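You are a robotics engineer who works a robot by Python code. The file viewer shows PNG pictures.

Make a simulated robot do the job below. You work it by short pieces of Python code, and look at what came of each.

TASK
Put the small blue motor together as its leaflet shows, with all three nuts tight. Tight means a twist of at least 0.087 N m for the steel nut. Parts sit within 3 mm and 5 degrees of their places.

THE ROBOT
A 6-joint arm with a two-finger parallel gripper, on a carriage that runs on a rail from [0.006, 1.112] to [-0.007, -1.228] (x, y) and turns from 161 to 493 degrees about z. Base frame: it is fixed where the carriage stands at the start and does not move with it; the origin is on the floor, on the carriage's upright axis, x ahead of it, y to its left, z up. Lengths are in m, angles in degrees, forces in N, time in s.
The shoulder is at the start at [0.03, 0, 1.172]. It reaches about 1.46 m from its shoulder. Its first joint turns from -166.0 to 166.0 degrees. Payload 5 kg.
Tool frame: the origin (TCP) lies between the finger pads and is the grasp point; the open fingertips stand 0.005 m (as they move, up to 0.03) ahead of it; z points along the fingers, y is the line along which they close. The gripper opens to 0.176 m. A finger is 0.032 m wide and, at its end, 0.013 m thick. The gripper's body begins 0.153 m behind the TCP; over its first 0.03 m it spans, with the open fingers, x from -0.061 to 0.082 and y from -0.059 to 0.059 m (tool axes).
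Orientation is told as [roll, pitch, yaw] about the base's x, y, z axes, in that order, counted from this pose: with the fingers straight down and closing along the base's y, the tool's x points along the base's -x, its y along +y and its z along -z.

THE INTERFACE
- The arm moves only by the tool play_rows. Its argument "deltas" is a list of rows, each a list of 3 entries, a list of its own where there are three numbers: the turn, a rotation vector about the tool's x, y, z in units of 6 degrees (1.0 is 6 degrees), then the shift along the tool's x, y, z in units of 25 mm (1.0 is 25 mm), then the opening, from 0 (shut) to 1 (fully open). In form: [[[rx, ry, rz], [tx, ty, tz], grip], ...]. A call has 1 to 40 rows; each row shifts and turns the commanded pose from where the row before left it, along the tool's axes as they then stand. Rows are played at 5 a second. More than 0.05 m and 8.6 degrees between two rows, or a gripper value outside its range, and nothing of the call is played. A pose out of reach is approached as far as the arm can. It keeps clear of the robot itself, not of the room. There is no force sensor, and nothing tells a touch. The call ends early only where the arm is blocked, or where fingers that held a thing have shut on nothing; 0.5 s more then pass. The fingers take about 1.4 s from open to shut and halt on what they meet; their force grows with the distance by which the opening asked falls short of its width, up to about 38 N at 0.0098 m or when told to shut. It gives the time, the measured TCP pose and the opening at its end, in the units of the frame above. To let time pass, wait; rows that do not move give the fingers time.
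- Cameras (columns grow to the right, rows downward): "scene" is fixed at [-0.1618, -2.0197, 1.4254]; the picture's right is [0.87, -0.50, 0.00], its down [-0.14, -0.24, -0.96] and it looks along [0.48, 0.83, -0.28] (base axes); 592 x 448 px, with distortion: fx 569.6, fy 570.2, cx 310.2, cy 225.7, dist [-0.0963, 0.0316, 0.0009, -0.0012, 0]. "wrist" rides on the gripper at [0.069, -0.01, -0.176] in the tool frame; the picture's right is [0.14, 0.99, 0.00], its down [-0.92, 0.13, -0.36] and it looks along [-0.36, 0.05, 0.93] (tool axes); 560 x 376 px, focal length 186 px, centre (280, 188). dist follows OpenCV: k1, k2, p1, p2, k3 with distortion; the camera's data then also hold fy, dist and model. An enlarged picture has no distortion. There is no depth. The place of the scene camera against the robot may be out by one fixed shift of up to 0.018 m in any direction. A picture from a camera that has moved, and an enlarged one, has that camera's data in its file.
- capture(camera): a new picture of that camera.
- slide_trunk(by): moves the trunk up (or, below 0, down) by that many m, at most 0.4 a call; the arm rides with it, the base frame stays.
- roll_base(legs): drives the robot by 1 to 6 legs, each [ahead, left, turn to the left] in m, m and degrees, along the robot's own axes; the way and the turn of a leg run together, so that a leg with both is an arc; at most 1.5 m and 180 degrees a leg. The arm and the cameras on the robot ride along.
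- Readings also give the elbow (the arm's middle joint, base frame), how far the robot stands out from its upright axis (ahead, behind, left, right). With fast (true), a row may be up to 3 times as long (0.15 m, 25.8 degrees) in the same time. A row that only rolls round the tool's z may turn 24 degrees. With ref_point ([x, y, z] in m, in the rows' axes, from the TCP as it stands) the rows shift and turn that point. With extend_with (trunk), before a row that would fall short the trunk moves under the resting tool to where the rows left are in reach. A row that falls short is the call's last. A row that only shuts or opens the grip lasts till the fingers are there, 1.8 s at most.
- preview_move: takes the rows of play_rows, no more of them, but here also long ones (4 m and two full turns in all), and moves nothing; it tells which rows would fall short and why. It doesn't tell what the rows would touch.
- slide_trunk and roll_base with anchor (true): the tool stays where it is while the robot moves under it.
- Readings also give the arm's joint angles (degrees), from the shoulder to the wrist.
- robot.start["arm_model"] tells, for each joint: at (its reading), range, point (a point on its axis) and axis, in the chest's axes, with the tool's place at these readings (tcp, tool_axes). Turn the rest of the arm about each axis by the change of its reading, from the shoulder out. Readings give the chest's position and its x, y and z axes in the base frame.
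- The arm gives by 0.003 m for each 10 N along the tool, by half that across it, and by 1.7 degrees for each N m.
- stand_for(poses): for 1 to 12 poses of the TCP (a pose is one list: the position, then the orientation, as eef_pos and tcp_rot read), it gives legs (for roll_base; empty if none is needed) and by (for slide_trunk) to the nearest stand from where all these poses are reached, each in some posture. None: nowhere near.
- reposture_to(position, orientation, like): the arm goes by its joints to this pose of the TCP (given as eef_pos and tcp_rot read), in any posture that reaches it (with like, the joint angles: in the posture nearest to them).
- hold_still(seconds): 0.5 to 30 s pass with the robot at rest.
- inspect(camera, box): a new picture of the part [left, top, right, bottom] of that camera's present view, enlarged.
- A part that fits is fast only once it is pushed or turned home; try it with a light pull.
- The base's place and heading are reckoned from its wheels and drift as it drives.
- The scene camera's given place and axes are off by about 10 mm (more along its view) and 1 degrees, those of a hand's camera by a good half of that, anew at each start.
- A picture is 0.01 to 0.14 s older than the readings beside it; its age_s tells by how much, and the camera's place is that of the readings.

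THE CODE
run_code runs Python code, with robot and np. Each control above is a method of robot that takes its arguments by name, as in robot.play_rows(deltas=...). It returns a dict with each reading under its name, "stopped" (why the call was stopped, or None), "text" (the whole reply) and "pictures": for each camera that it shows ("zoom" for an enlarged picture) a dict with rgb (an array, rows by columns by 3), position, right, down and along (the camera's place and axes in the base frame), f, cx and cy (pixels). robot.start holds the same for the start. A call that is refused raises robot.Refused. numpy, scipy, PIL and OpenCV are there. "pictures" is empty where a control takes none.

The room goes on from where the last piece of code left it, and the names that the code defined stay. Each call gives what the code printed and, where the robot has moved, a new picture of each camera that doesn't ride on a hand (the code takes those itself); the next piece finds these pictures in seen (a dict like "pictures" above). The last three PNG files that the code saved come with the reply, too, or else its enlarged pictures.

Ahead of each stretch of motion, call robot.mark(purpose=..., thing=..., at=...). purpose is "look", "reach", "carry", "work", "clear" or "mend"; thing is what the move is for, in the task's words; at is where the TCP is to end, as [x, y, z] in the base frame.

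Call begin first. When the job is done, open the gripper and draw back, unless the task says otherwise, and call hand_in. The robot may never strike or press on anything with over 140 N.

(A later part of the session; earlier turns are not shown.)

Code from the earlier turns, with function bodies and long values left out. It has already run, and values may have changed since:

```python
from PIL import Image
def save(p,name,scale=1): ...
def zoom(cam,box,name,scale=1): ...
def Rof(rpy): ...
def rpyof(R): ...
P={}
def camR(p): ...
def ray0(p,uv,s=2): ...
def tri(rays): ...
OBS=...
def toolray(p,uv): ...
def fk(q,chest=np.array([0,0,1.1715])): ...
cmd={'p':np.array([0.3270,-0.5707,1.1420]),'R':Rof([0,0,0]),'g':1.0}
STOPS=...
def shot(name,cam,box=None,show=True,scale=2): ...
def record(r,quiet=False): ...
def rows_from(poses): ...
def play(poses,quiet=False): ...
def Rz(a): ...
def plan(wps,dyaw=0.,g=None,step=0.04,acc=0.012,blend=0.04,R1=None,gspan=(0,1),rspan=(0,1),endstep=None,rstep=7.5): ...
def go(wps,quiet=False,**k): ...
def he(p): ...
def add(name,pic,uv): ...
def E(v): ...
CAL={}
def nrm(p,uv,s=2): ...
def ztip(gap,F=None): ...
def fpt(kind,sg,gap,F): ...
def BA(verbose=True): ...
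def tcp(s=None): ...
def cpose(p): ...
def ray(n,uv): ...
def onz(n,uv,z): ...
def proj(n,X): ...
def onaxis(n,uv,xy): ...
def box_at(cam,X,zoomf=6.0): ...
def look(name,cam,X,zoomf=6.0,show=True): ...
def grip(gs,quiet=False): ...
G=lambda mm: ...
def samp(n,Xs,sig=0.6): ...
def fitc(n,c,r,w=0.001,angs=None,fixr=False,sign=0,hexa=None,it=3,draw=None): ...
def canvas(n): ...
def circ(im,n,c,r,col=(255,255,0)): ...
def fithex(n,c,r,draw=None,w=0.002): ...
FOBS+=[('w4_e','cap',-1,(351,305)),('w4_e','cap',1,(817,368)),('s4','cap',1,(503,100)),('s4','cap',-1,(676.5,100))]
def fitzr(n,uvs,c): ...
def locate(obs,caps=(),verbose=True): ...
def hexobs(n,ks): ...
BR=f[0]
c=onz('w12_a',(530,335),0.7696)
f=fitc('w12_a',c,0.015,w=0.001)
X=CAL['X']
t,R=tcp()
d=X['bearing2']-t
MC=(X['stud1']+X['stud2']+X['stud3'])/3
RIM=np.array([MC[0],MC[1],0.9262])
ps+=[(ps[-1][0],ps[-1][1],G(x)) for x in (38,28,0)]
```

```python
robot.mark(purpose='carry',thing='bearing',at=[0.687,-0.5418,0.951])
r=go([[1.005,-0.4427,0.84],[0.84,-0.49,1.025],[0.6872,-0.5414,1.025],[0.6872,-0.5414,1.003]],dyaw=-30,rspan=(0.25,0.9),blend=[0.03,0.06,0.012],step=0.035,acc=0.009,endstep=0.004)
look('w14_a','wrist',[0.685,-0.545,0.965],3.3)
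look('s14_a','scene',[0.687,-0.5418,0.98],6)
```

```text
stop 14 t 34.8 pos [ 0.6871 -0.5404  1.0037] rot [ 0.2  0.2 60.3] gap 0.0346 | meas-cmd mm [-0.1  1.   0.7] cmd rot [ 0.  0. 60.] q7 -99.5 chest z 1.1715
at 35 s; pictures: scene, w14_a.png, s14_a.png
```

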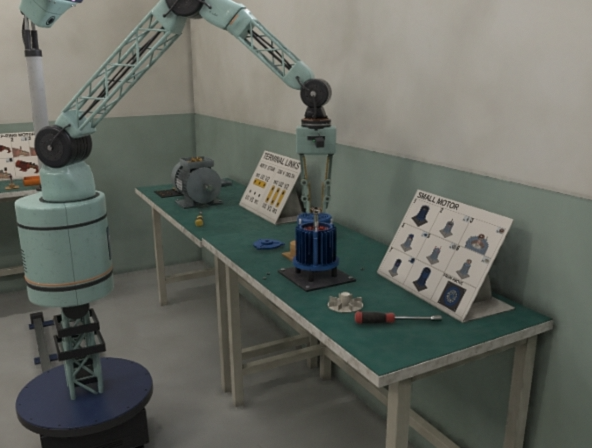

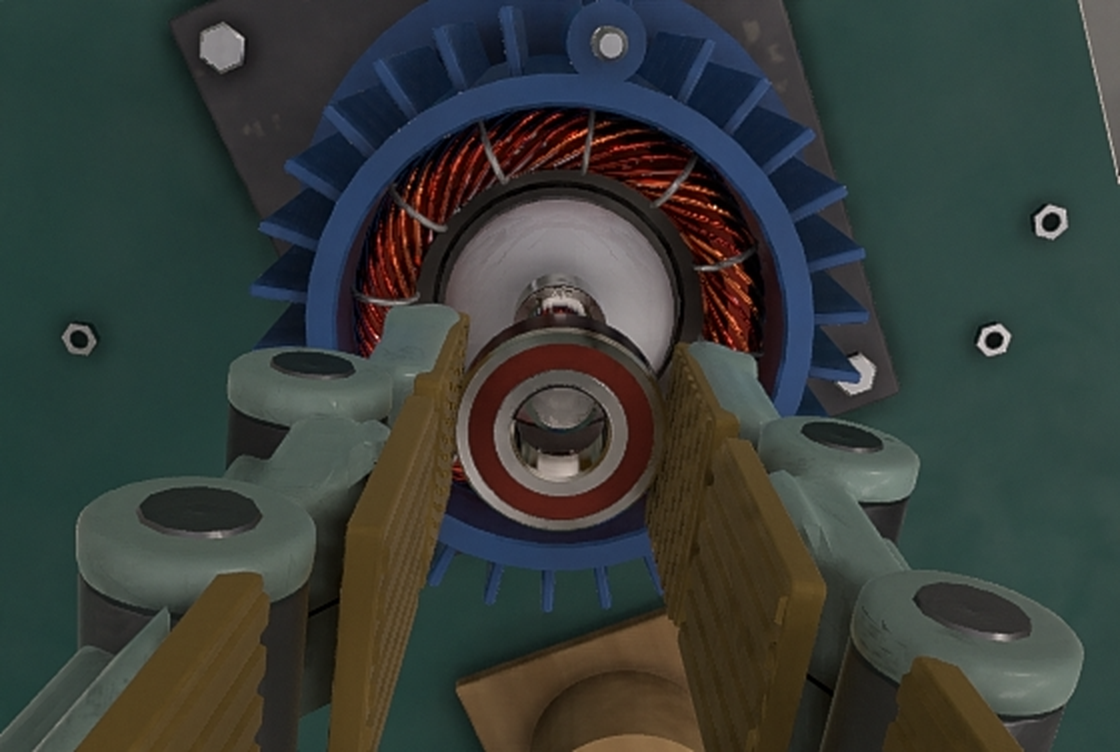

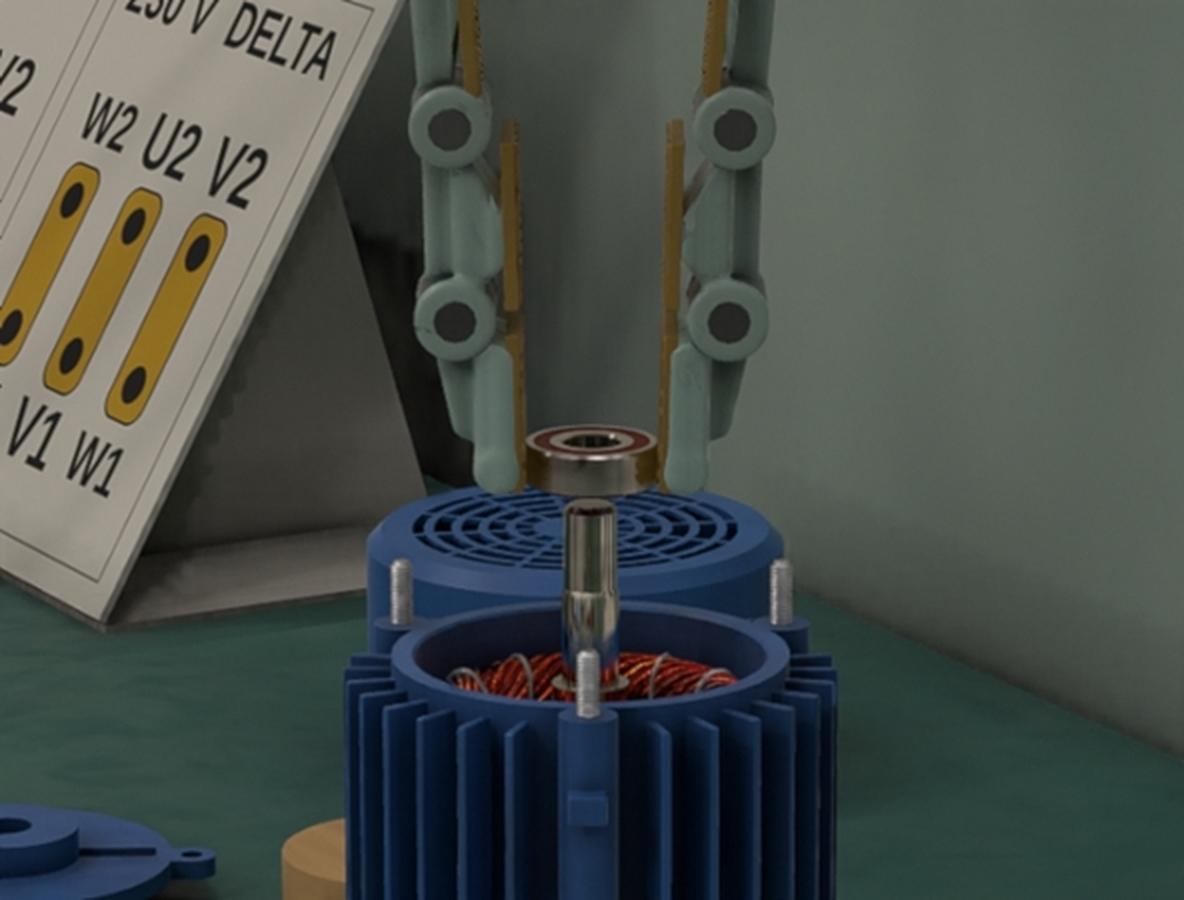

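```python
n='w14_a'
f=fitc(n,RIM,0.052,angs=np.arange(150,335,3),w=0.0015)
ob=hexobs(n,['nutA','nutB','nutC','bolt3'])+[(n,X['stud2'],(610,45)),(n,RIM,proj(n,f[0]))];print(len(ob))
locate(ob,[('s14_a',1,(455,321.5)),('s14_a',-1,(728.5,322))])
b=tri([ray(n,(561,434)),ray('s14_a',(591.5,441))]);print(b)
look('w14_b','wrist',[0.687,-0.5418,0.97],6,show=False);n='w14_b';im=canvas(n)
fb=fitc(n,b[0],0.015,w=0.001,draw=im);print('bearing',fb)
print('shaft',onaxis('s14_a',(589.5,505),RIM),onaxis('s9_b',(589.5,311),RIM))
print('ring',fitc(n,[RIM[0],RIM[1],0.9663-0.0595],0.0252,w=0.001,angs=np.arange(150,335,3),draw=im))
circ(im,n,[RIM[0],RIM[1],0.9663],0.0055)
Image.fromarray(im).save('a.png')
```

```text
6
located 14 [ 0.6881 -0.5407  1.0035] [ 0.21  0.05 60.21] est-cmd [0.9 0.7 0.5] max res 0.9
(array([ 0.6878, -0.541 ,  0.9831]), [0.06, 0.06])
bearing (array([ 0.6878, -0.541 ,  0.9831]), 0.0151, 0.02, 0.0)
shaft (-0.0002, 0.9663) (-0.0002, 0.9668)
ring (array([ 0.6868, -0.5421,  0.9068]), 0.02508, 0.039, 0.0)
at 35 s; pictures: a.png
```

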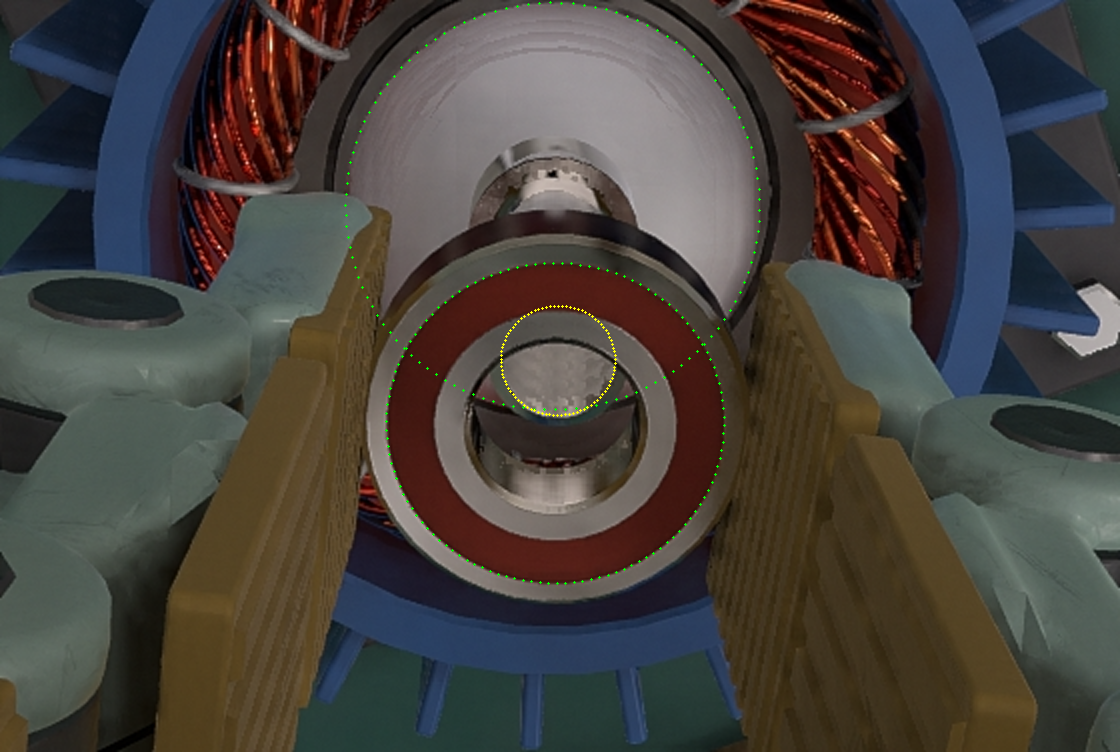

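```python
robot.mark(purpose='carry',thing='bearing',at=[0.6866,-0.5418,0.951])
r=go([[0.6866,-0.5418,0.999],[0.6866,-0.5417,0.948]],step=0.007,acc=0.0015,blend=0.002)
look('w15_a','wrist',[0.685,-0.545,0.93],3.3)
look('s15_a','scene',[0.687,-0.5418,0.95],6)
```

```text
stop 15 t 37.4 pos [ 0.6885 -0.5403  0.9499] rot [-0.1  0.2 60.2] gap 0.0346 | meas-cmd mm [1.9 1.4 1.9] cmd rot [ 0.  0. 60.] q7 -99.5 chest z 1.1715
at 37 s; pictures: scene, w15_a.png, s15_a.png
```

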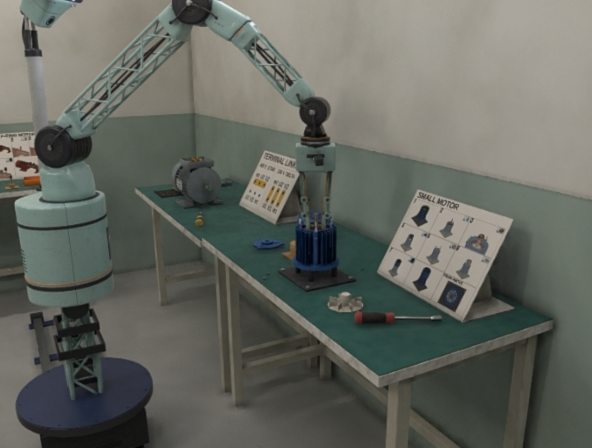

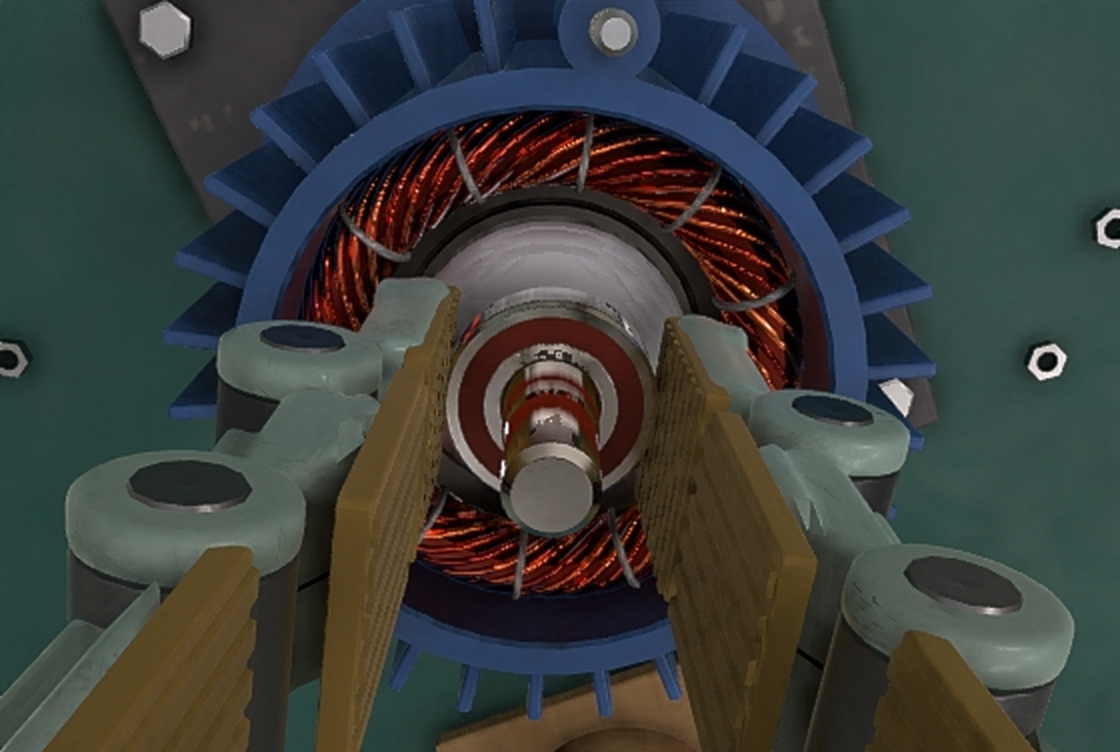

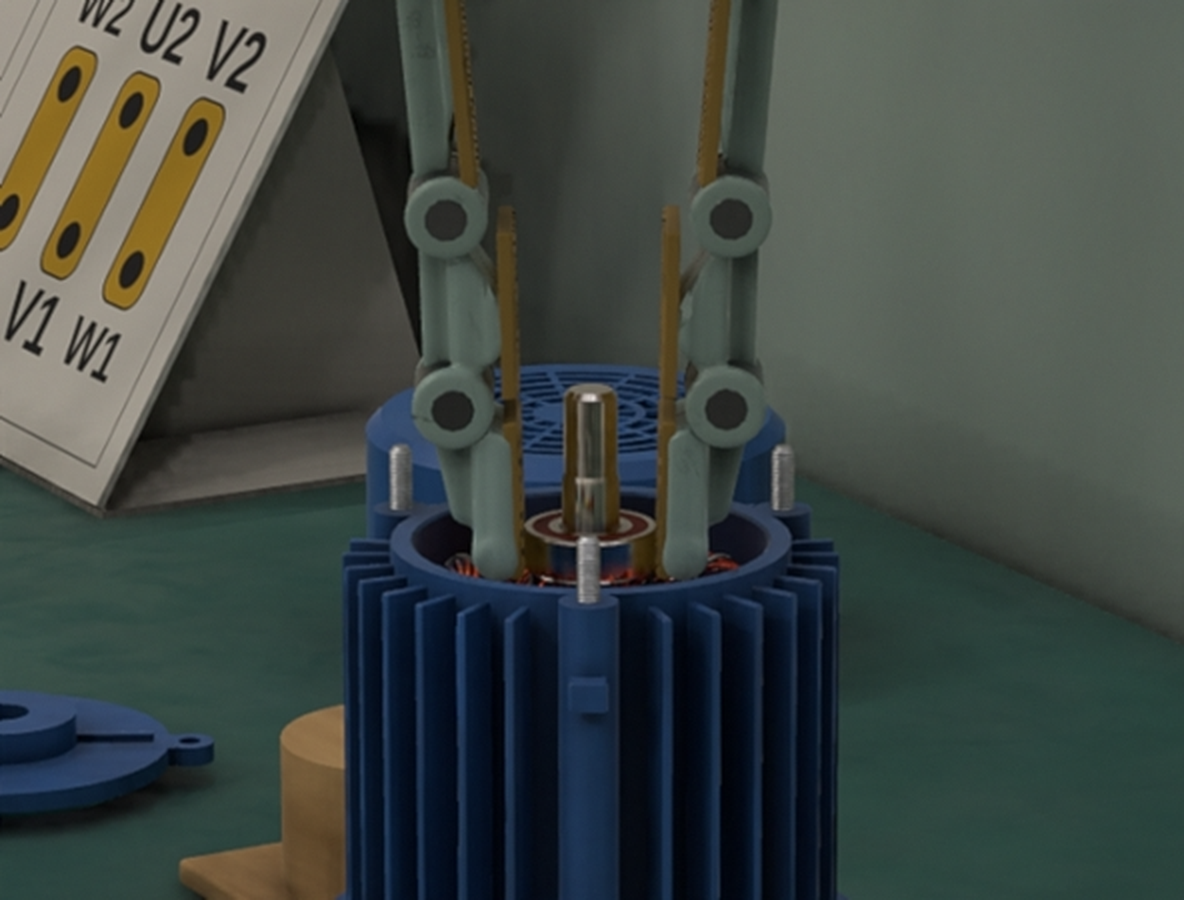

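```python
print('bearing top',onaxis('s15_a',(590,526),RIM),'shaft',onaxis('s15_a',(590,388),RIM))
robot.mark(purpose='work',thing='bearing',at=[0.6868,-0.5414,0.950])
r=go([[0.6868,-0.5412,0.940]],step=0.003,acc=0.002)
look('s16_a','scene',[0.687,-0.5418,0.95],6)
r=go([[0.6870,-0.5414,0.9525]],step=0.005,acc=0.003)
look('s17_a','scene',[0.687,-0.5418,0.95],6)
```

```text
bearing top (-0.0001, 0.93) shaft (-0.0, 0.967)
stop 16 t 38.7 pos [ 0.6868 -0.5415  0.9481] rot [-0.2  0.1 60.2] gap 0.0346 | meas-cmd mm [ 0.  -0.3  8.1] cmd rot [ 0.  0. 60.] q7 -99.6 chest z 1.172  
stop 17 t 39.8 pos [ 0.687  -0.5411  0.9509] rot [-0.1  0.2 60.2] gap 0.0346 | meas-cmd mm [ 0.   0.3 -1.6] cmd rot [ 0.  0. 60.] q7 -99.6 chest z 1.1728
at 40 s; pictures: scene, s16_a.png, s17_a.png
```

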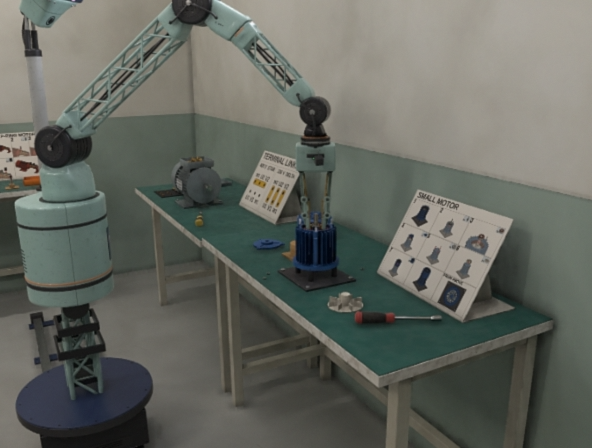

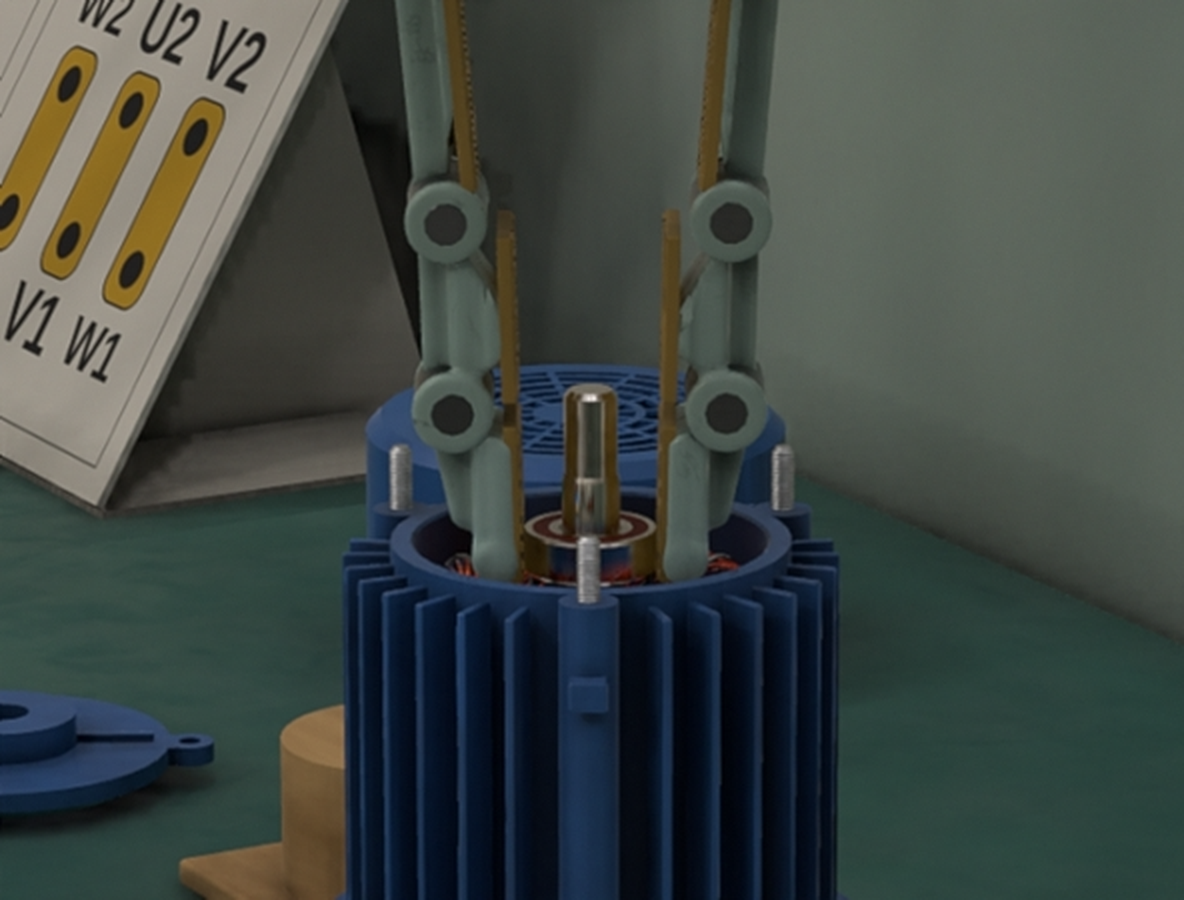

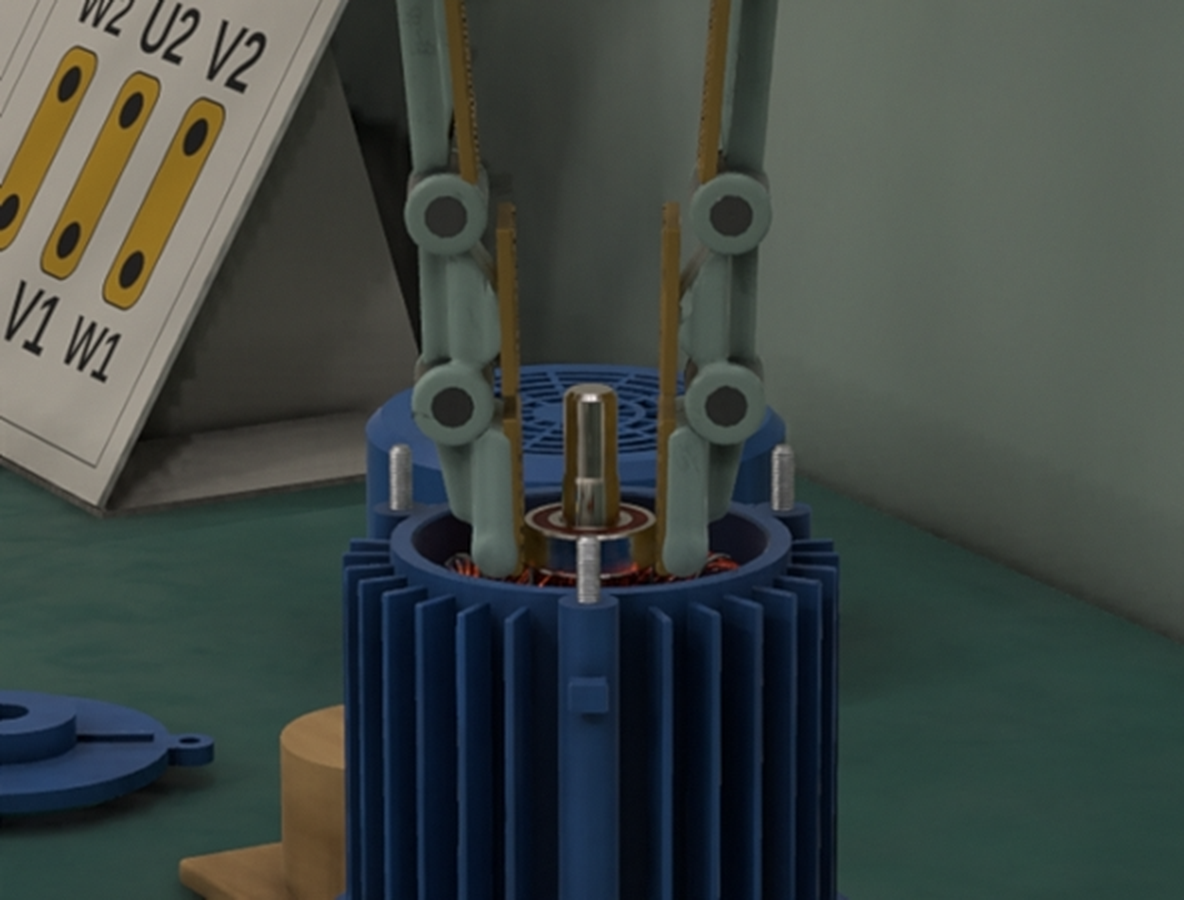

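```python
robot.mark(purpose='work',thing='bearing',at=[0.687,-0.5414,0.9485])
R=cmd['R'];xy=[0.6870,-0.5413]
r=play([(np.array([*xy,z]),R,0) for z in (0.950,0.946,0.943,0.943)])
robot.mark(purpose='clear',thing='bearing',at=[0.687,-0.5414,1.03])
r=play([(np.array([*xy,0.9475]),R,G(25)),(np.array([*xy,0.9485]),R,G(44))])
SH=X['sh_c']
robot.mark(purpose='reach',thing='end shield',at=[0.685,-0.177,0.792])
ps=plan([[*xy,1.03],[0.686,-0.38,1.02],[SH[0],SH[1],0.92],[SH[0],SH[1],0.822]],dyaw=-27.7,rspan=(0.12,0.8),g=G(125),gspan=(0.15,0.7),blend=[0.025,0.06,0.05],step=0.035,acc=0.009)
r=play(ps)
look('w20_a','wrist',SH,2.8)
look('s20_a','scene',SH+[0,0,0.03],6)
look('s20_b','scene',[0.6866,-0.542,0.93],6)
```

```text
stop 18 t 40.7 pos [ 0.6872 -0.5414  0.9487] rot [-0.2  0.2 60.2] gap 0.0346 | meas-cmd mm [ 0.2 -0.1  5.7] cmd rot [ 0.  0. 60.] q7 -99.5 chest z 1.173  
stop 19 t 41.4 pos [ 0.6859 -0.5397  0.9476] rot [-0.2  0.2 60.2] gap 0.0436 | meas-cmd mm [-1.1  1.6 -0.9] cmd rot [ 0.  0. 60.] q7 -99.6 chest z 1.1727  
stop 20 t 45.9 pos [ 0.6863 -0.1769  0.8217] rot [-0.1  0.  32.5] gap 0.1237 | meas-cmd mm [ 1.2 -0.1 -0.3] cmd rot [ 0.   0.  32.3] q7 -47.7 chest z 1.1728
at 46 s; pictures: scene, w20_a.png, s20_a.png, s20_b.png
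```

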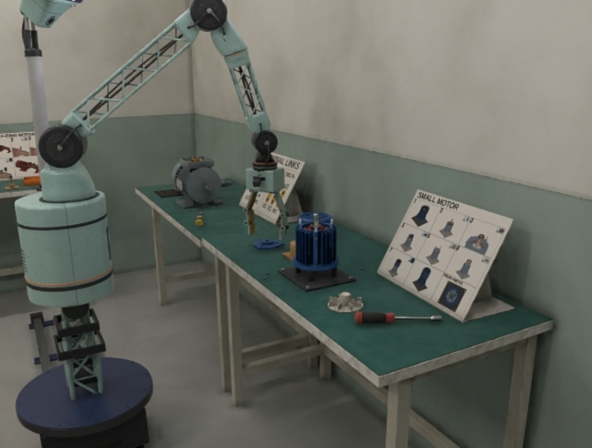

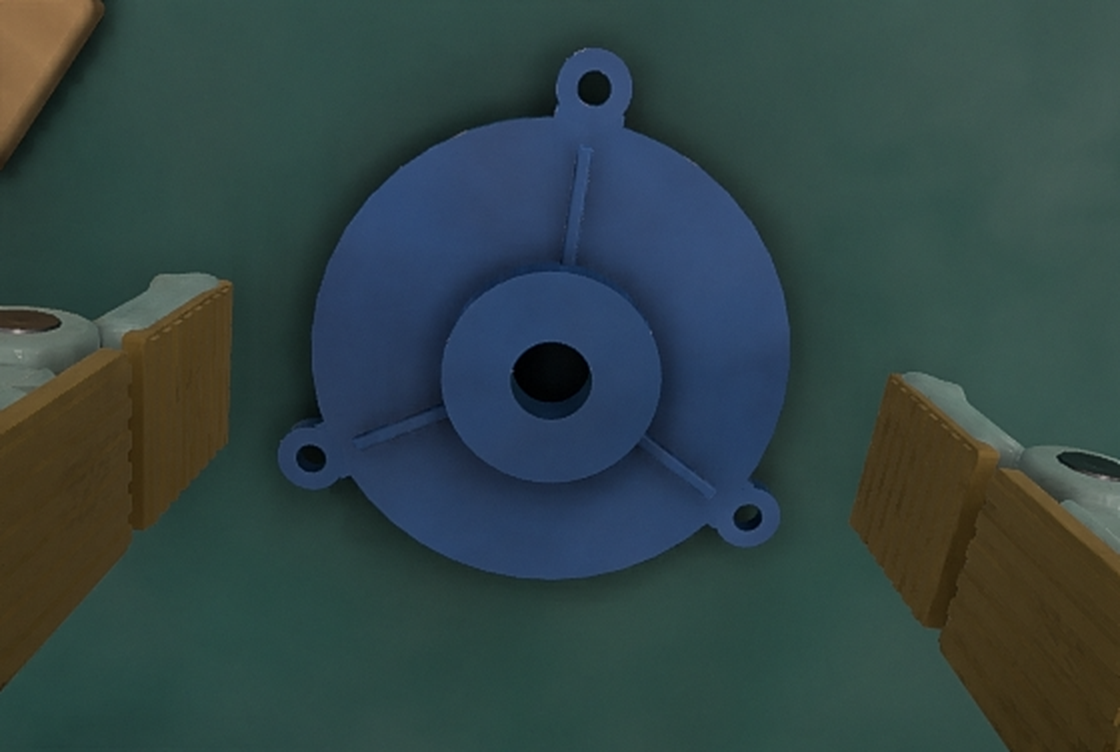

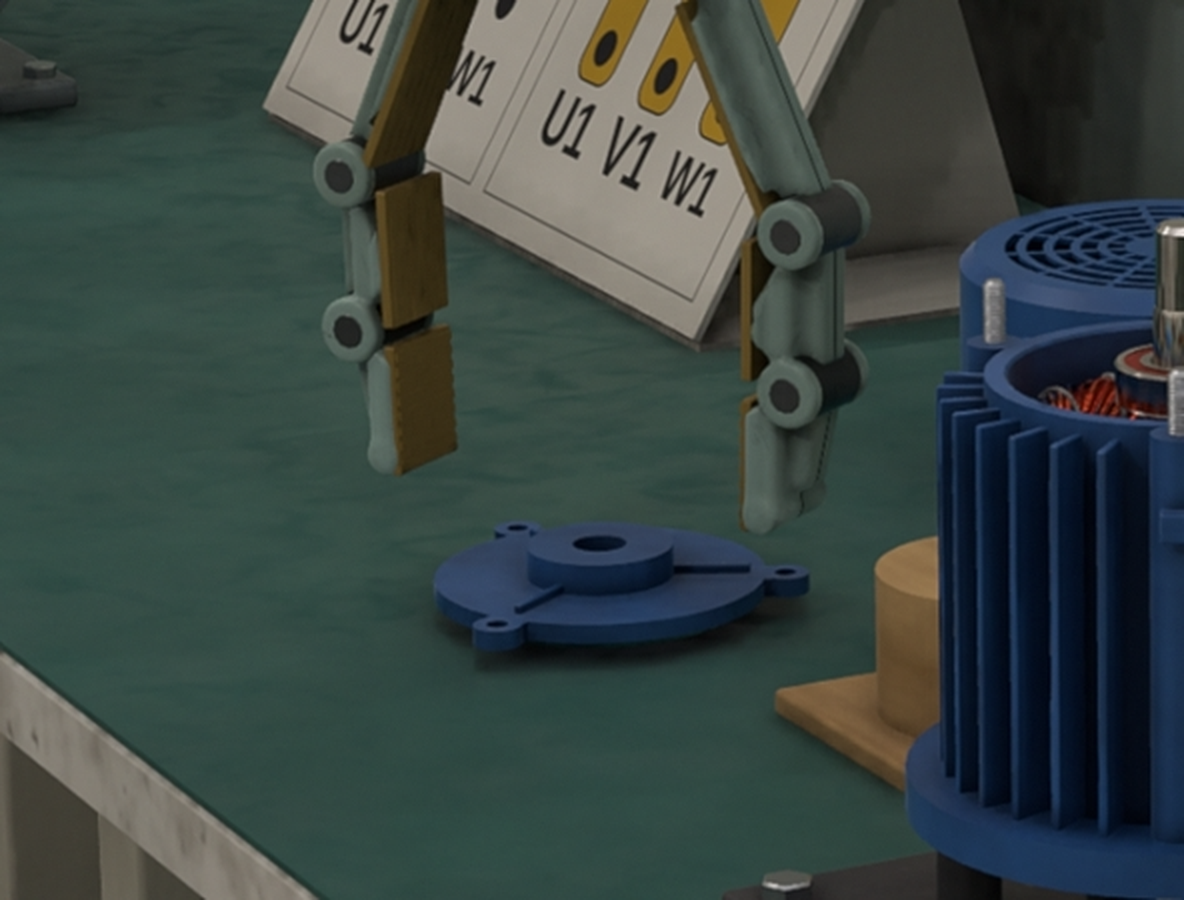

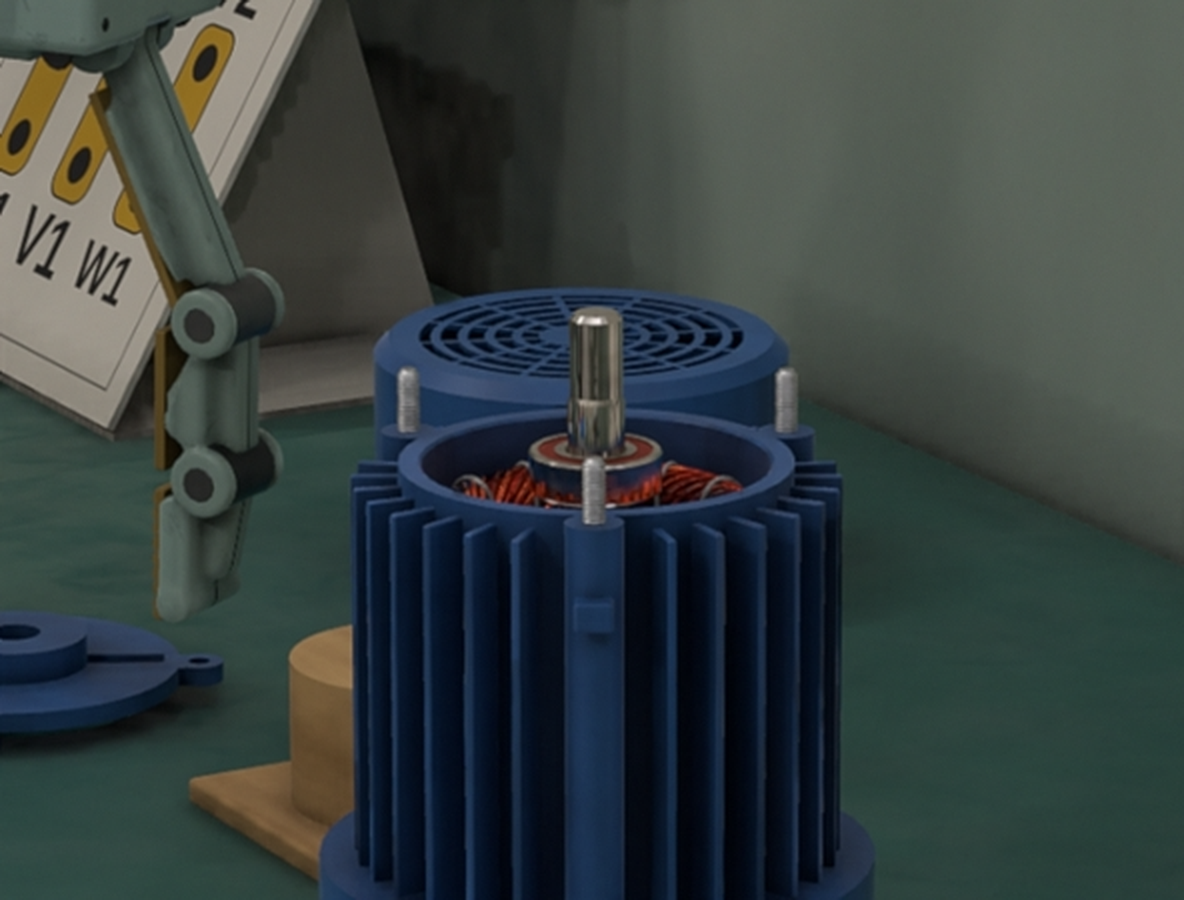

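```python
for a in [('sh_c','w20_a',(551.5,381)),('sh_1','w20_a',(594.5,88.5)),('sh_2','w20_a',(748,517)),('sh_3','w20_a',(311,458)),('sh_c','s20_a',(600,543.5)),('sh_1','s20_a',(497,624)),('sh_2','s20_a',(517,527.5)),('sh_3','s20_a',(785,572))]: add(*a)
FOBS+=[('s20_a','cap',1,(347.5,331)),('s20_a','cap',-1,(784,396)),('w20_a','tp',-1,(232,283)),('w20_a','tm',-1,(229,441)),('w20_a','tp',1,(889,375)),('w20_a','tm',1,(849,522)),('s20_a','tp',1,(402,473)),('s20_a','tm',1,(457,449))]
BA();X=CAL['X'];t,R=tcp();print('to go',X['sh_c']-t)
print('disc',fitc('w20_a',[*X['sh_c'][:2],X['sh_1'][2]],0.052,w=0.002),'hole',fitc('w20_a',X['sh_1'],0.0035),'centre',fitc('w20_a',X['sh_c'],0.0085),'boss',fitc('w20_a',X['sh_c'],0.023))
e=X['sh_c'][:2]-0.052*np.array([0.417,0.909]); print(onaxis('s20_a',(602,627),e),onaxis('s20_a',(602,643),e))
e=X['sh_1'][:2]-0.0075*np.array([0.417,0.909]); print(onaxis('s20_a',(497,632),e),onaxis('s20_a',(497,651),e))
print('rib end',onz('w20_a',(587,148),0.7745)-X['sh_c'], ztip(0.104),ztip(0.1237))
```

```text
cost 68.0 scene dt [ -1.2341 -10.1505 -14.3322] dr [0.3284 0.0893 0.7176]
he dt [-3.8421 -0.4467  8.174 ] +- [0.2185 0.1432 0.6649] dr [-0.4024 -0.1165 -0.2791] +- [0.0394 0.0453 0.0295]
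F [0.0174 0.0176 0.0447 0.0157 0.0408 0.0909 0.0254 0.03  ]
stop 1 est-read [ 0.7  0.  -0.4] est-cmd [-0.4 -1.6 -0.7] est-cam [-0.6 -0.1 -0.6] [-0.11  0.12 35.05] gap 0.1076
stop 2 est-read [ 0.6 -0.5  0.6] est-cmd [-0.3 -0.   0.4] est-cam [0.2 0.5 1.3] [ 0.06  0.18 59.81] gap 0.0406
stop 4 est-read [-0.1 -1.  -0.5] est-cmd [ 0.1 -0.6 -0.4] est-cam [ 0.9 -0.3 -0.7] [ 0.17  0.06 60.03] gap 0.0148
stop 11 est-read [ 0.4 -0.2  0.2] est-cmd [ 0.2 -0.1 -0. ] est-cam [-0.2  0.3  0.8] [ 0.01 -0.16 60.05] gap 0.0539
stop 12 est-read [-0.2 -0.6 -0.2] est-cmd [-0.2  0.1  0.6] est-cam [-0.1  0.7 -0.2] [ 0.11 -0.02 90.04] gap 0.0509
stop 20 est-read [-1.3  0.2  0.4] est-cmd [-0.1  0.2  0.1] est-cam [-0.1  0.  -0.4] [-0.03 -0.03 32.48] gap 0.1241
rotor_top [ 0.623  -0.3722  0.9473] [0.3 0.3 0.7]
nutA [ 0.563  -0.4469  0.7634] [0.3 0.3 0.7]
nutB [ 0.5355 -0.4791  0.7634] [0.3 0.3 0.7]
bearing [ 0.9501 -0.4059  0.7693] [0.5 0.4 0.8]
bolt1 [ 0.6114 -0.4555  0.7716] [0.3 0.3 0.7]
bolt2 [ 0.6106 -0.6271  0.7715] [0.4 0.4 0.7]
bolt3 [ 0.7626 -0.6284  0.7717] [0.4 0.4 0.7]
stud1 [ 0.6583 -0.4916  0.9434] [0.3 0.3 0.7]
stud2 [ 0.6579 -0.592   0.9432] [0.3 0.3 0.7]
stud3 [ 0.7451 -0.5422  0.9434] [0.3 0.3 0.7]
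fan [ 0.6472 -0.7789  0.7934] [0.4 0.4 0.8]
cowl [ 0.9152 -0.1327  0.8374] [0.8 0.9 0.9]
sh_c [ 0.6856 -0.1768  0.7815] [0.3 0.4 0.8]
sh_1 [ 0.6365 -0.2077  0.7716] [0.3 0.4 0.7]
sh_2 [ 0.6834 -0.1189  0.7716] [0.4 0.5 0.7]
sh_3 [ 0.7368 -0.204   0.7717] [0.4 0.4 0.7]
wood [ 0.7381 -0.342   0.8108] [1.1 0.7 1.8]
nutC [ 0.8526 -0.5632  0.7636] [0.4 0.4 0.8]
bearing2 [ 1.0146 -0.4427  0.7698] [0.4 0.5 0.8]
[(('tm', -1, 'w0_fl'), array([ 1.5, -3.5])), (('tm', 1, 'w0_fr'), array([-4. , -1.3]))]
to go [ 0.0007 -0.0001 -0.0406]
disc (array([ 0.6857, -0.1768,  0.7716]), 0.05199, 0.075, 0.0) hole (array([ 0.6365, -0.2076,  0.7716]), 0.00333, 0.059, 0.0) centre (array([ 0.6858, -0.1768,  0.7815]), 0.0085, 0.043, 0.0) boss (array([ 0.6857, -0.1768,  0.7815]), 0.02302, 0.041, 0.0)
(0.0002, 0.7708) (0.0, 0.7657)
(0.0, 0.7715) (-0.0002, 0.7654)
rib end [-0.0398 -0.0247 -0.007 ] 0.025971873225559897 0.022319353342202114
at 46 s; pictures: none, as the robot has not moved
```

```python
MC=(X['stud1']+X['stud2']+X['stud3'])/3; RIM=np.array([MC[0],MC[1],0.9262]); print(MC)
robot.mark(purpose='reach',thing='end shield',at=[0.6857,-0.1768,0.792])
ps=plan([[0.6858,-0.1769,0.7917]],acc=0.006,g=G(116))
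ps+=[(ps[-1][0],ps[-1][1],G(x)) for x in (107,98,85)]
r=play(ps)
look('w21_a','wrist',SH,2.6)
look('s21_a','scene',SH+[0,0,0.03],6)
```

```text
[ 0.6871 -0.5419  0.9433]
stop 21 t 48.4 pos [ 0.6857 -0.1765  0.7932] rot [-0.1  0.1 32.5] gap 0.1039 | meas-cmd mm [-0.1  0.4  1.5] cmd rot [ 0.   0.  32.3] q7 -47.4 chest z 1.1728
at 48 s; pictures: scene, w21_a.png, s21_a.png
```

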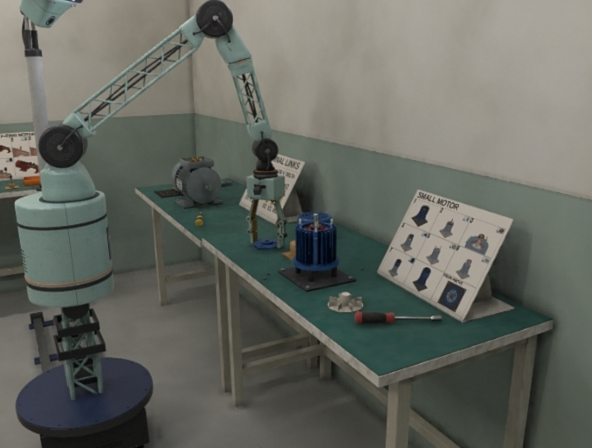

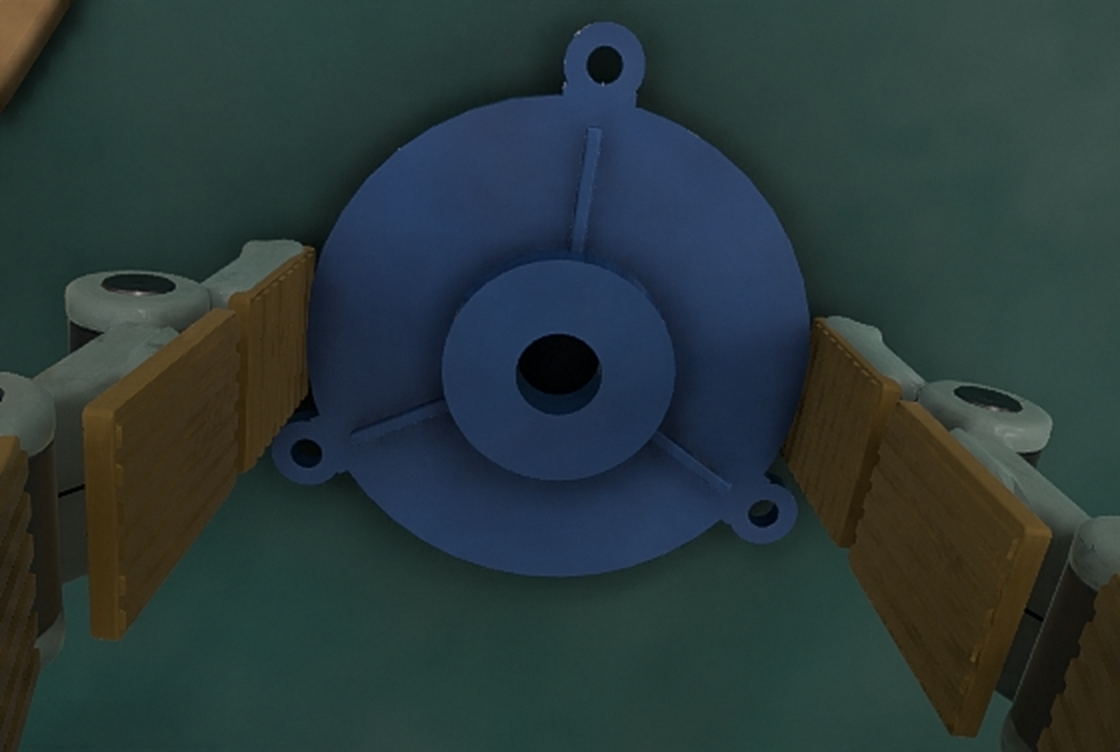

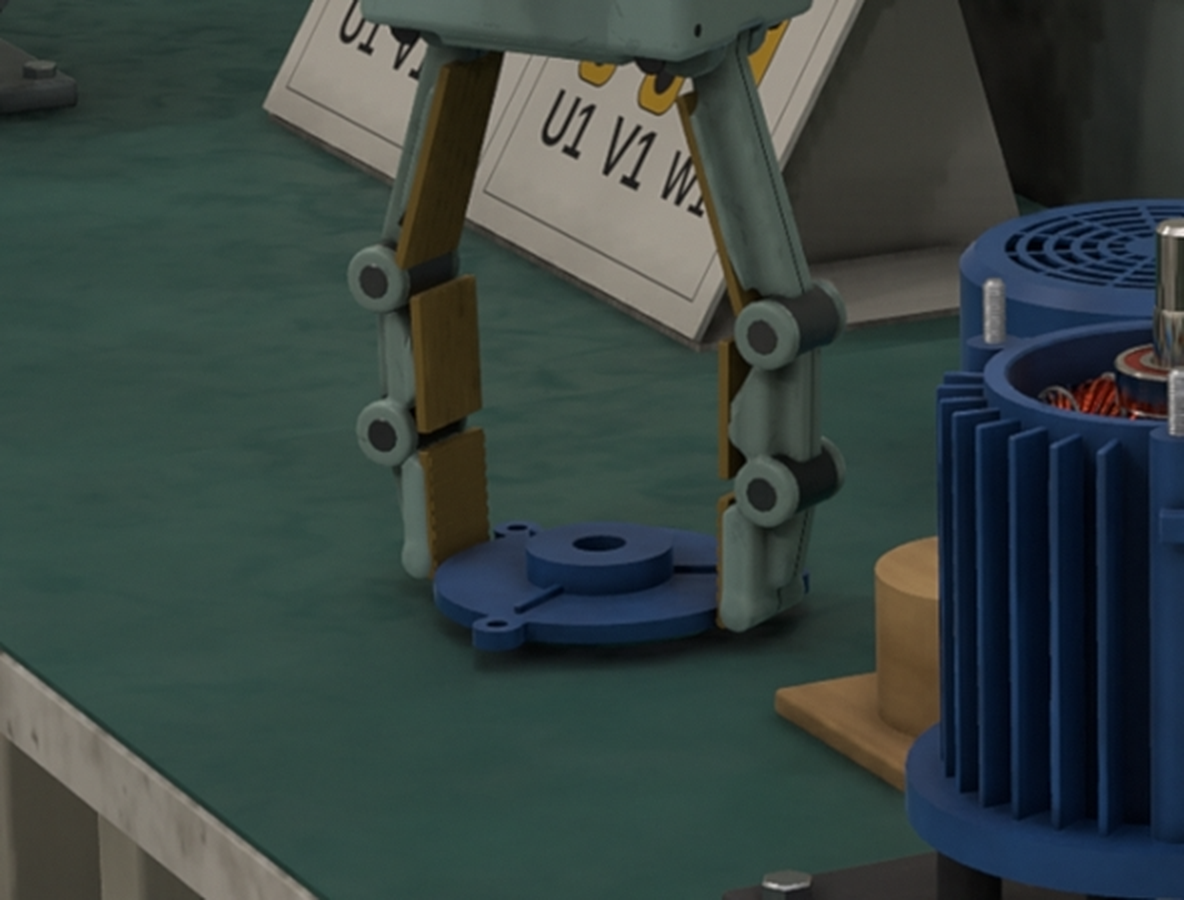

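```python
robot.mark(purpose='carry',thing='end shield',at=[0.6871,-0.5419,0.953])
r=go([[0.6858,-0.1769,0.90],[0.6865,-0.37,1.027],[0.6871,-0.5417,1.027],[0.6871,-0.5417,1.004]],dyaw=27.7,rspan=(0.1,0.85),blend=[0.05,0.06,0.012],step=0.035,acc=0.008,endstep=0.004)
look('w22_a','wrist',[0.684,-0.547,0.98],2.5)
look('s22_a','scene',[0.687,-0.5418,0.98],6)
```

```text
stop 22 t 53.2 pos [ 0.6876 -0.5418  1.0045] rot [-0.1  0.  60.1] gap 0.1039 | meas-cmd mm [ 0.5 -0.1  0.5] cmd rot [ 0.  0. 60.] q7 -99.6 chest z 1.1728
at 53 s; pictures: scene, w22_a.png, s22_a.png
```

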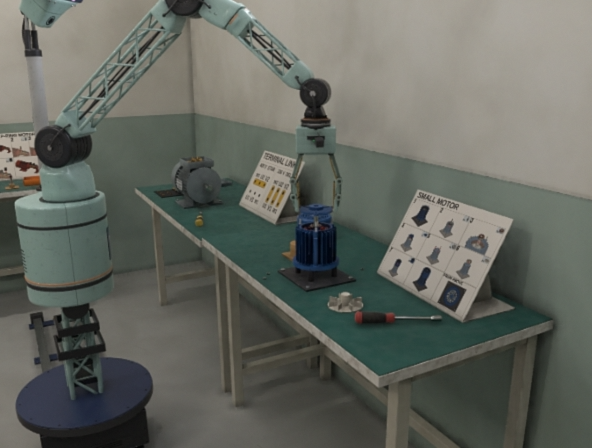

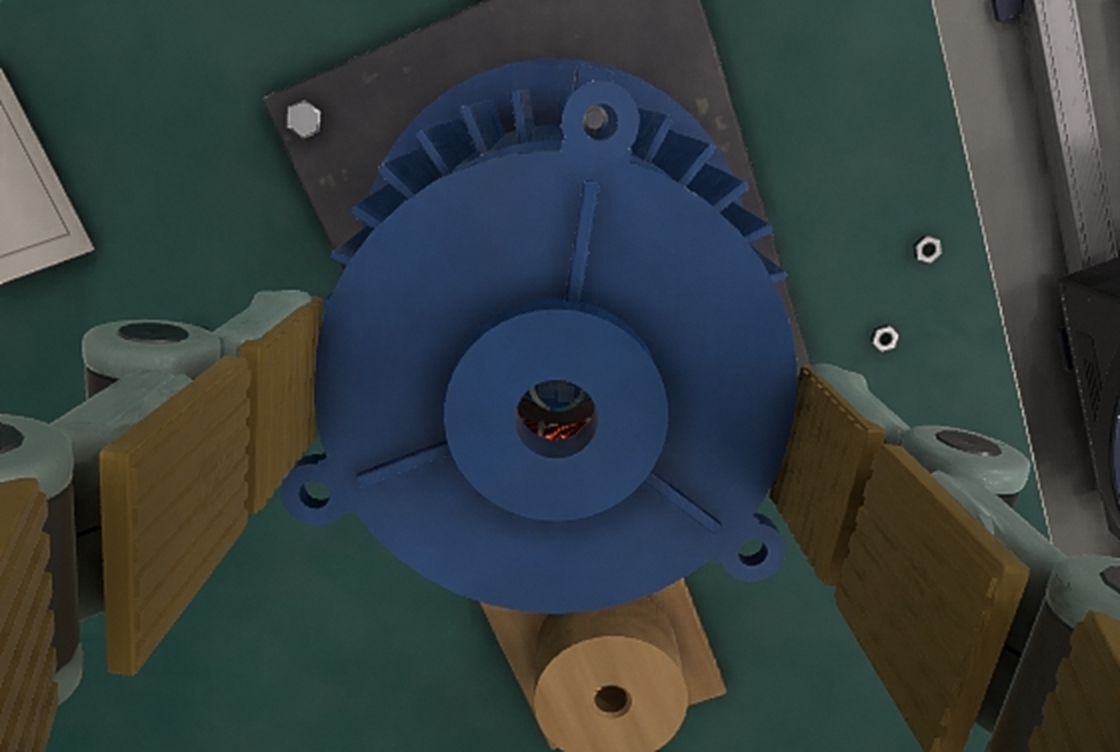

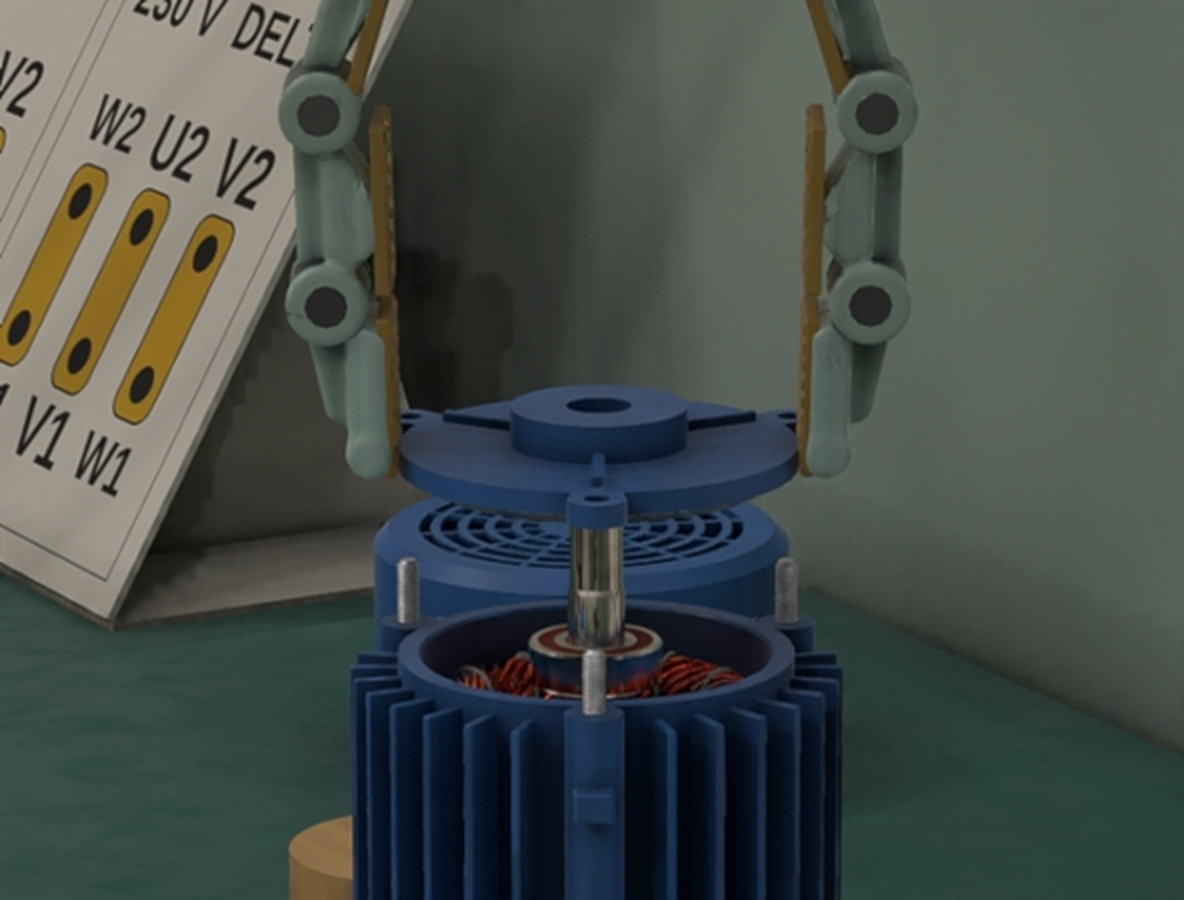

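```python
n='w22_a'
ob=hexobs(n,['nutA','nutB','bolt3'])+[(n,X['stud2'],(595,119))];print(len(ob))
locate(ob,[('s22_a',1,(326,307)),('s22_a',-1,(870.5,307))])
h=tri([ray(n,(600.5,121)),ray('s22_a',(596,498.5))]);c=tri([ray(n,(556.5,419)),ray('s22_a',(598,405))]);print(h,c)
z=c[0][2]-0.0099
hs=[]
for k,uv in [('stud2',(600.5,121)),('stud1',(752,554)),('stud3',(315,495))]:
    f=fitc(n,onz(n,uv,z),0.0033,w=0.0006,fixr=True); print(k,(onz(n,uv,z)-X[k])[:2]*1e3,(f[0]-X[k])[:2]*1e3,f[2]); hs.append(f[0])
print('boss',(fitc(n,c[0],0.023)[0]-MC)*1e3)
print('rib',onaxis('s22_a',(598,473),MC[:2]-0.047*np.array([.5,.866])),onaxis('s22_a',(598,487),MC[:2]-0.047*np.array([.5,.866])))
```

```text
4
located 22 [ 0.6879 -0.5422  1.0042] [-0.06 -0.01 60.09] est-cmd [ 0.8 -0.5  0.2] max res 0.9
(array([ 0.6581, -0.593 ,  0.9832]), [0.14, 0.14]) (array([ 0.6872, -0.543 ,  0.9932]), [0.08, 0.08])
stud2 [ 0.2658 -1.0847] [ 0.3245 -0.8548] 0.077
stud1 [ 0.7286 -1.0417] [ 0.4266 -1.1656] 0.082
stud3 [ 0.0006 -0.9786] [ 0.124  -1.0332] 0.088
boss [ 0.273  -1.0379 49.9121]
rib (0.0007, 0.9868) (0.0007, 0.9832)
at 53 s; pictures: none, as the robot has not moved
```

```python
r=go([[0.6868,-0.5408,0.9725]],step=0.008,acc=0.003)
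look('w23_a','wrist',[0.684,-0.547,0.95],2.5)
look('s23_a','scene',[0.687,-0.5418,0.97],6)
look('w23_b','wrist',X['stud2'],6)
```

```text
stop 23 t 54.9 pos [ 0.6871 -0.5412  0.972 ] rot [-0.1  0.  60.1] gap 0.1039 | meas-cmd mm [ 0.3 -0.4 -0.5] cmd rot [ 0.  0. 60.] q7 -99.6 chest z 1.1728
at 55 s; pictures: scene, w23_a.png, s23_a.png, w23_b.png
```

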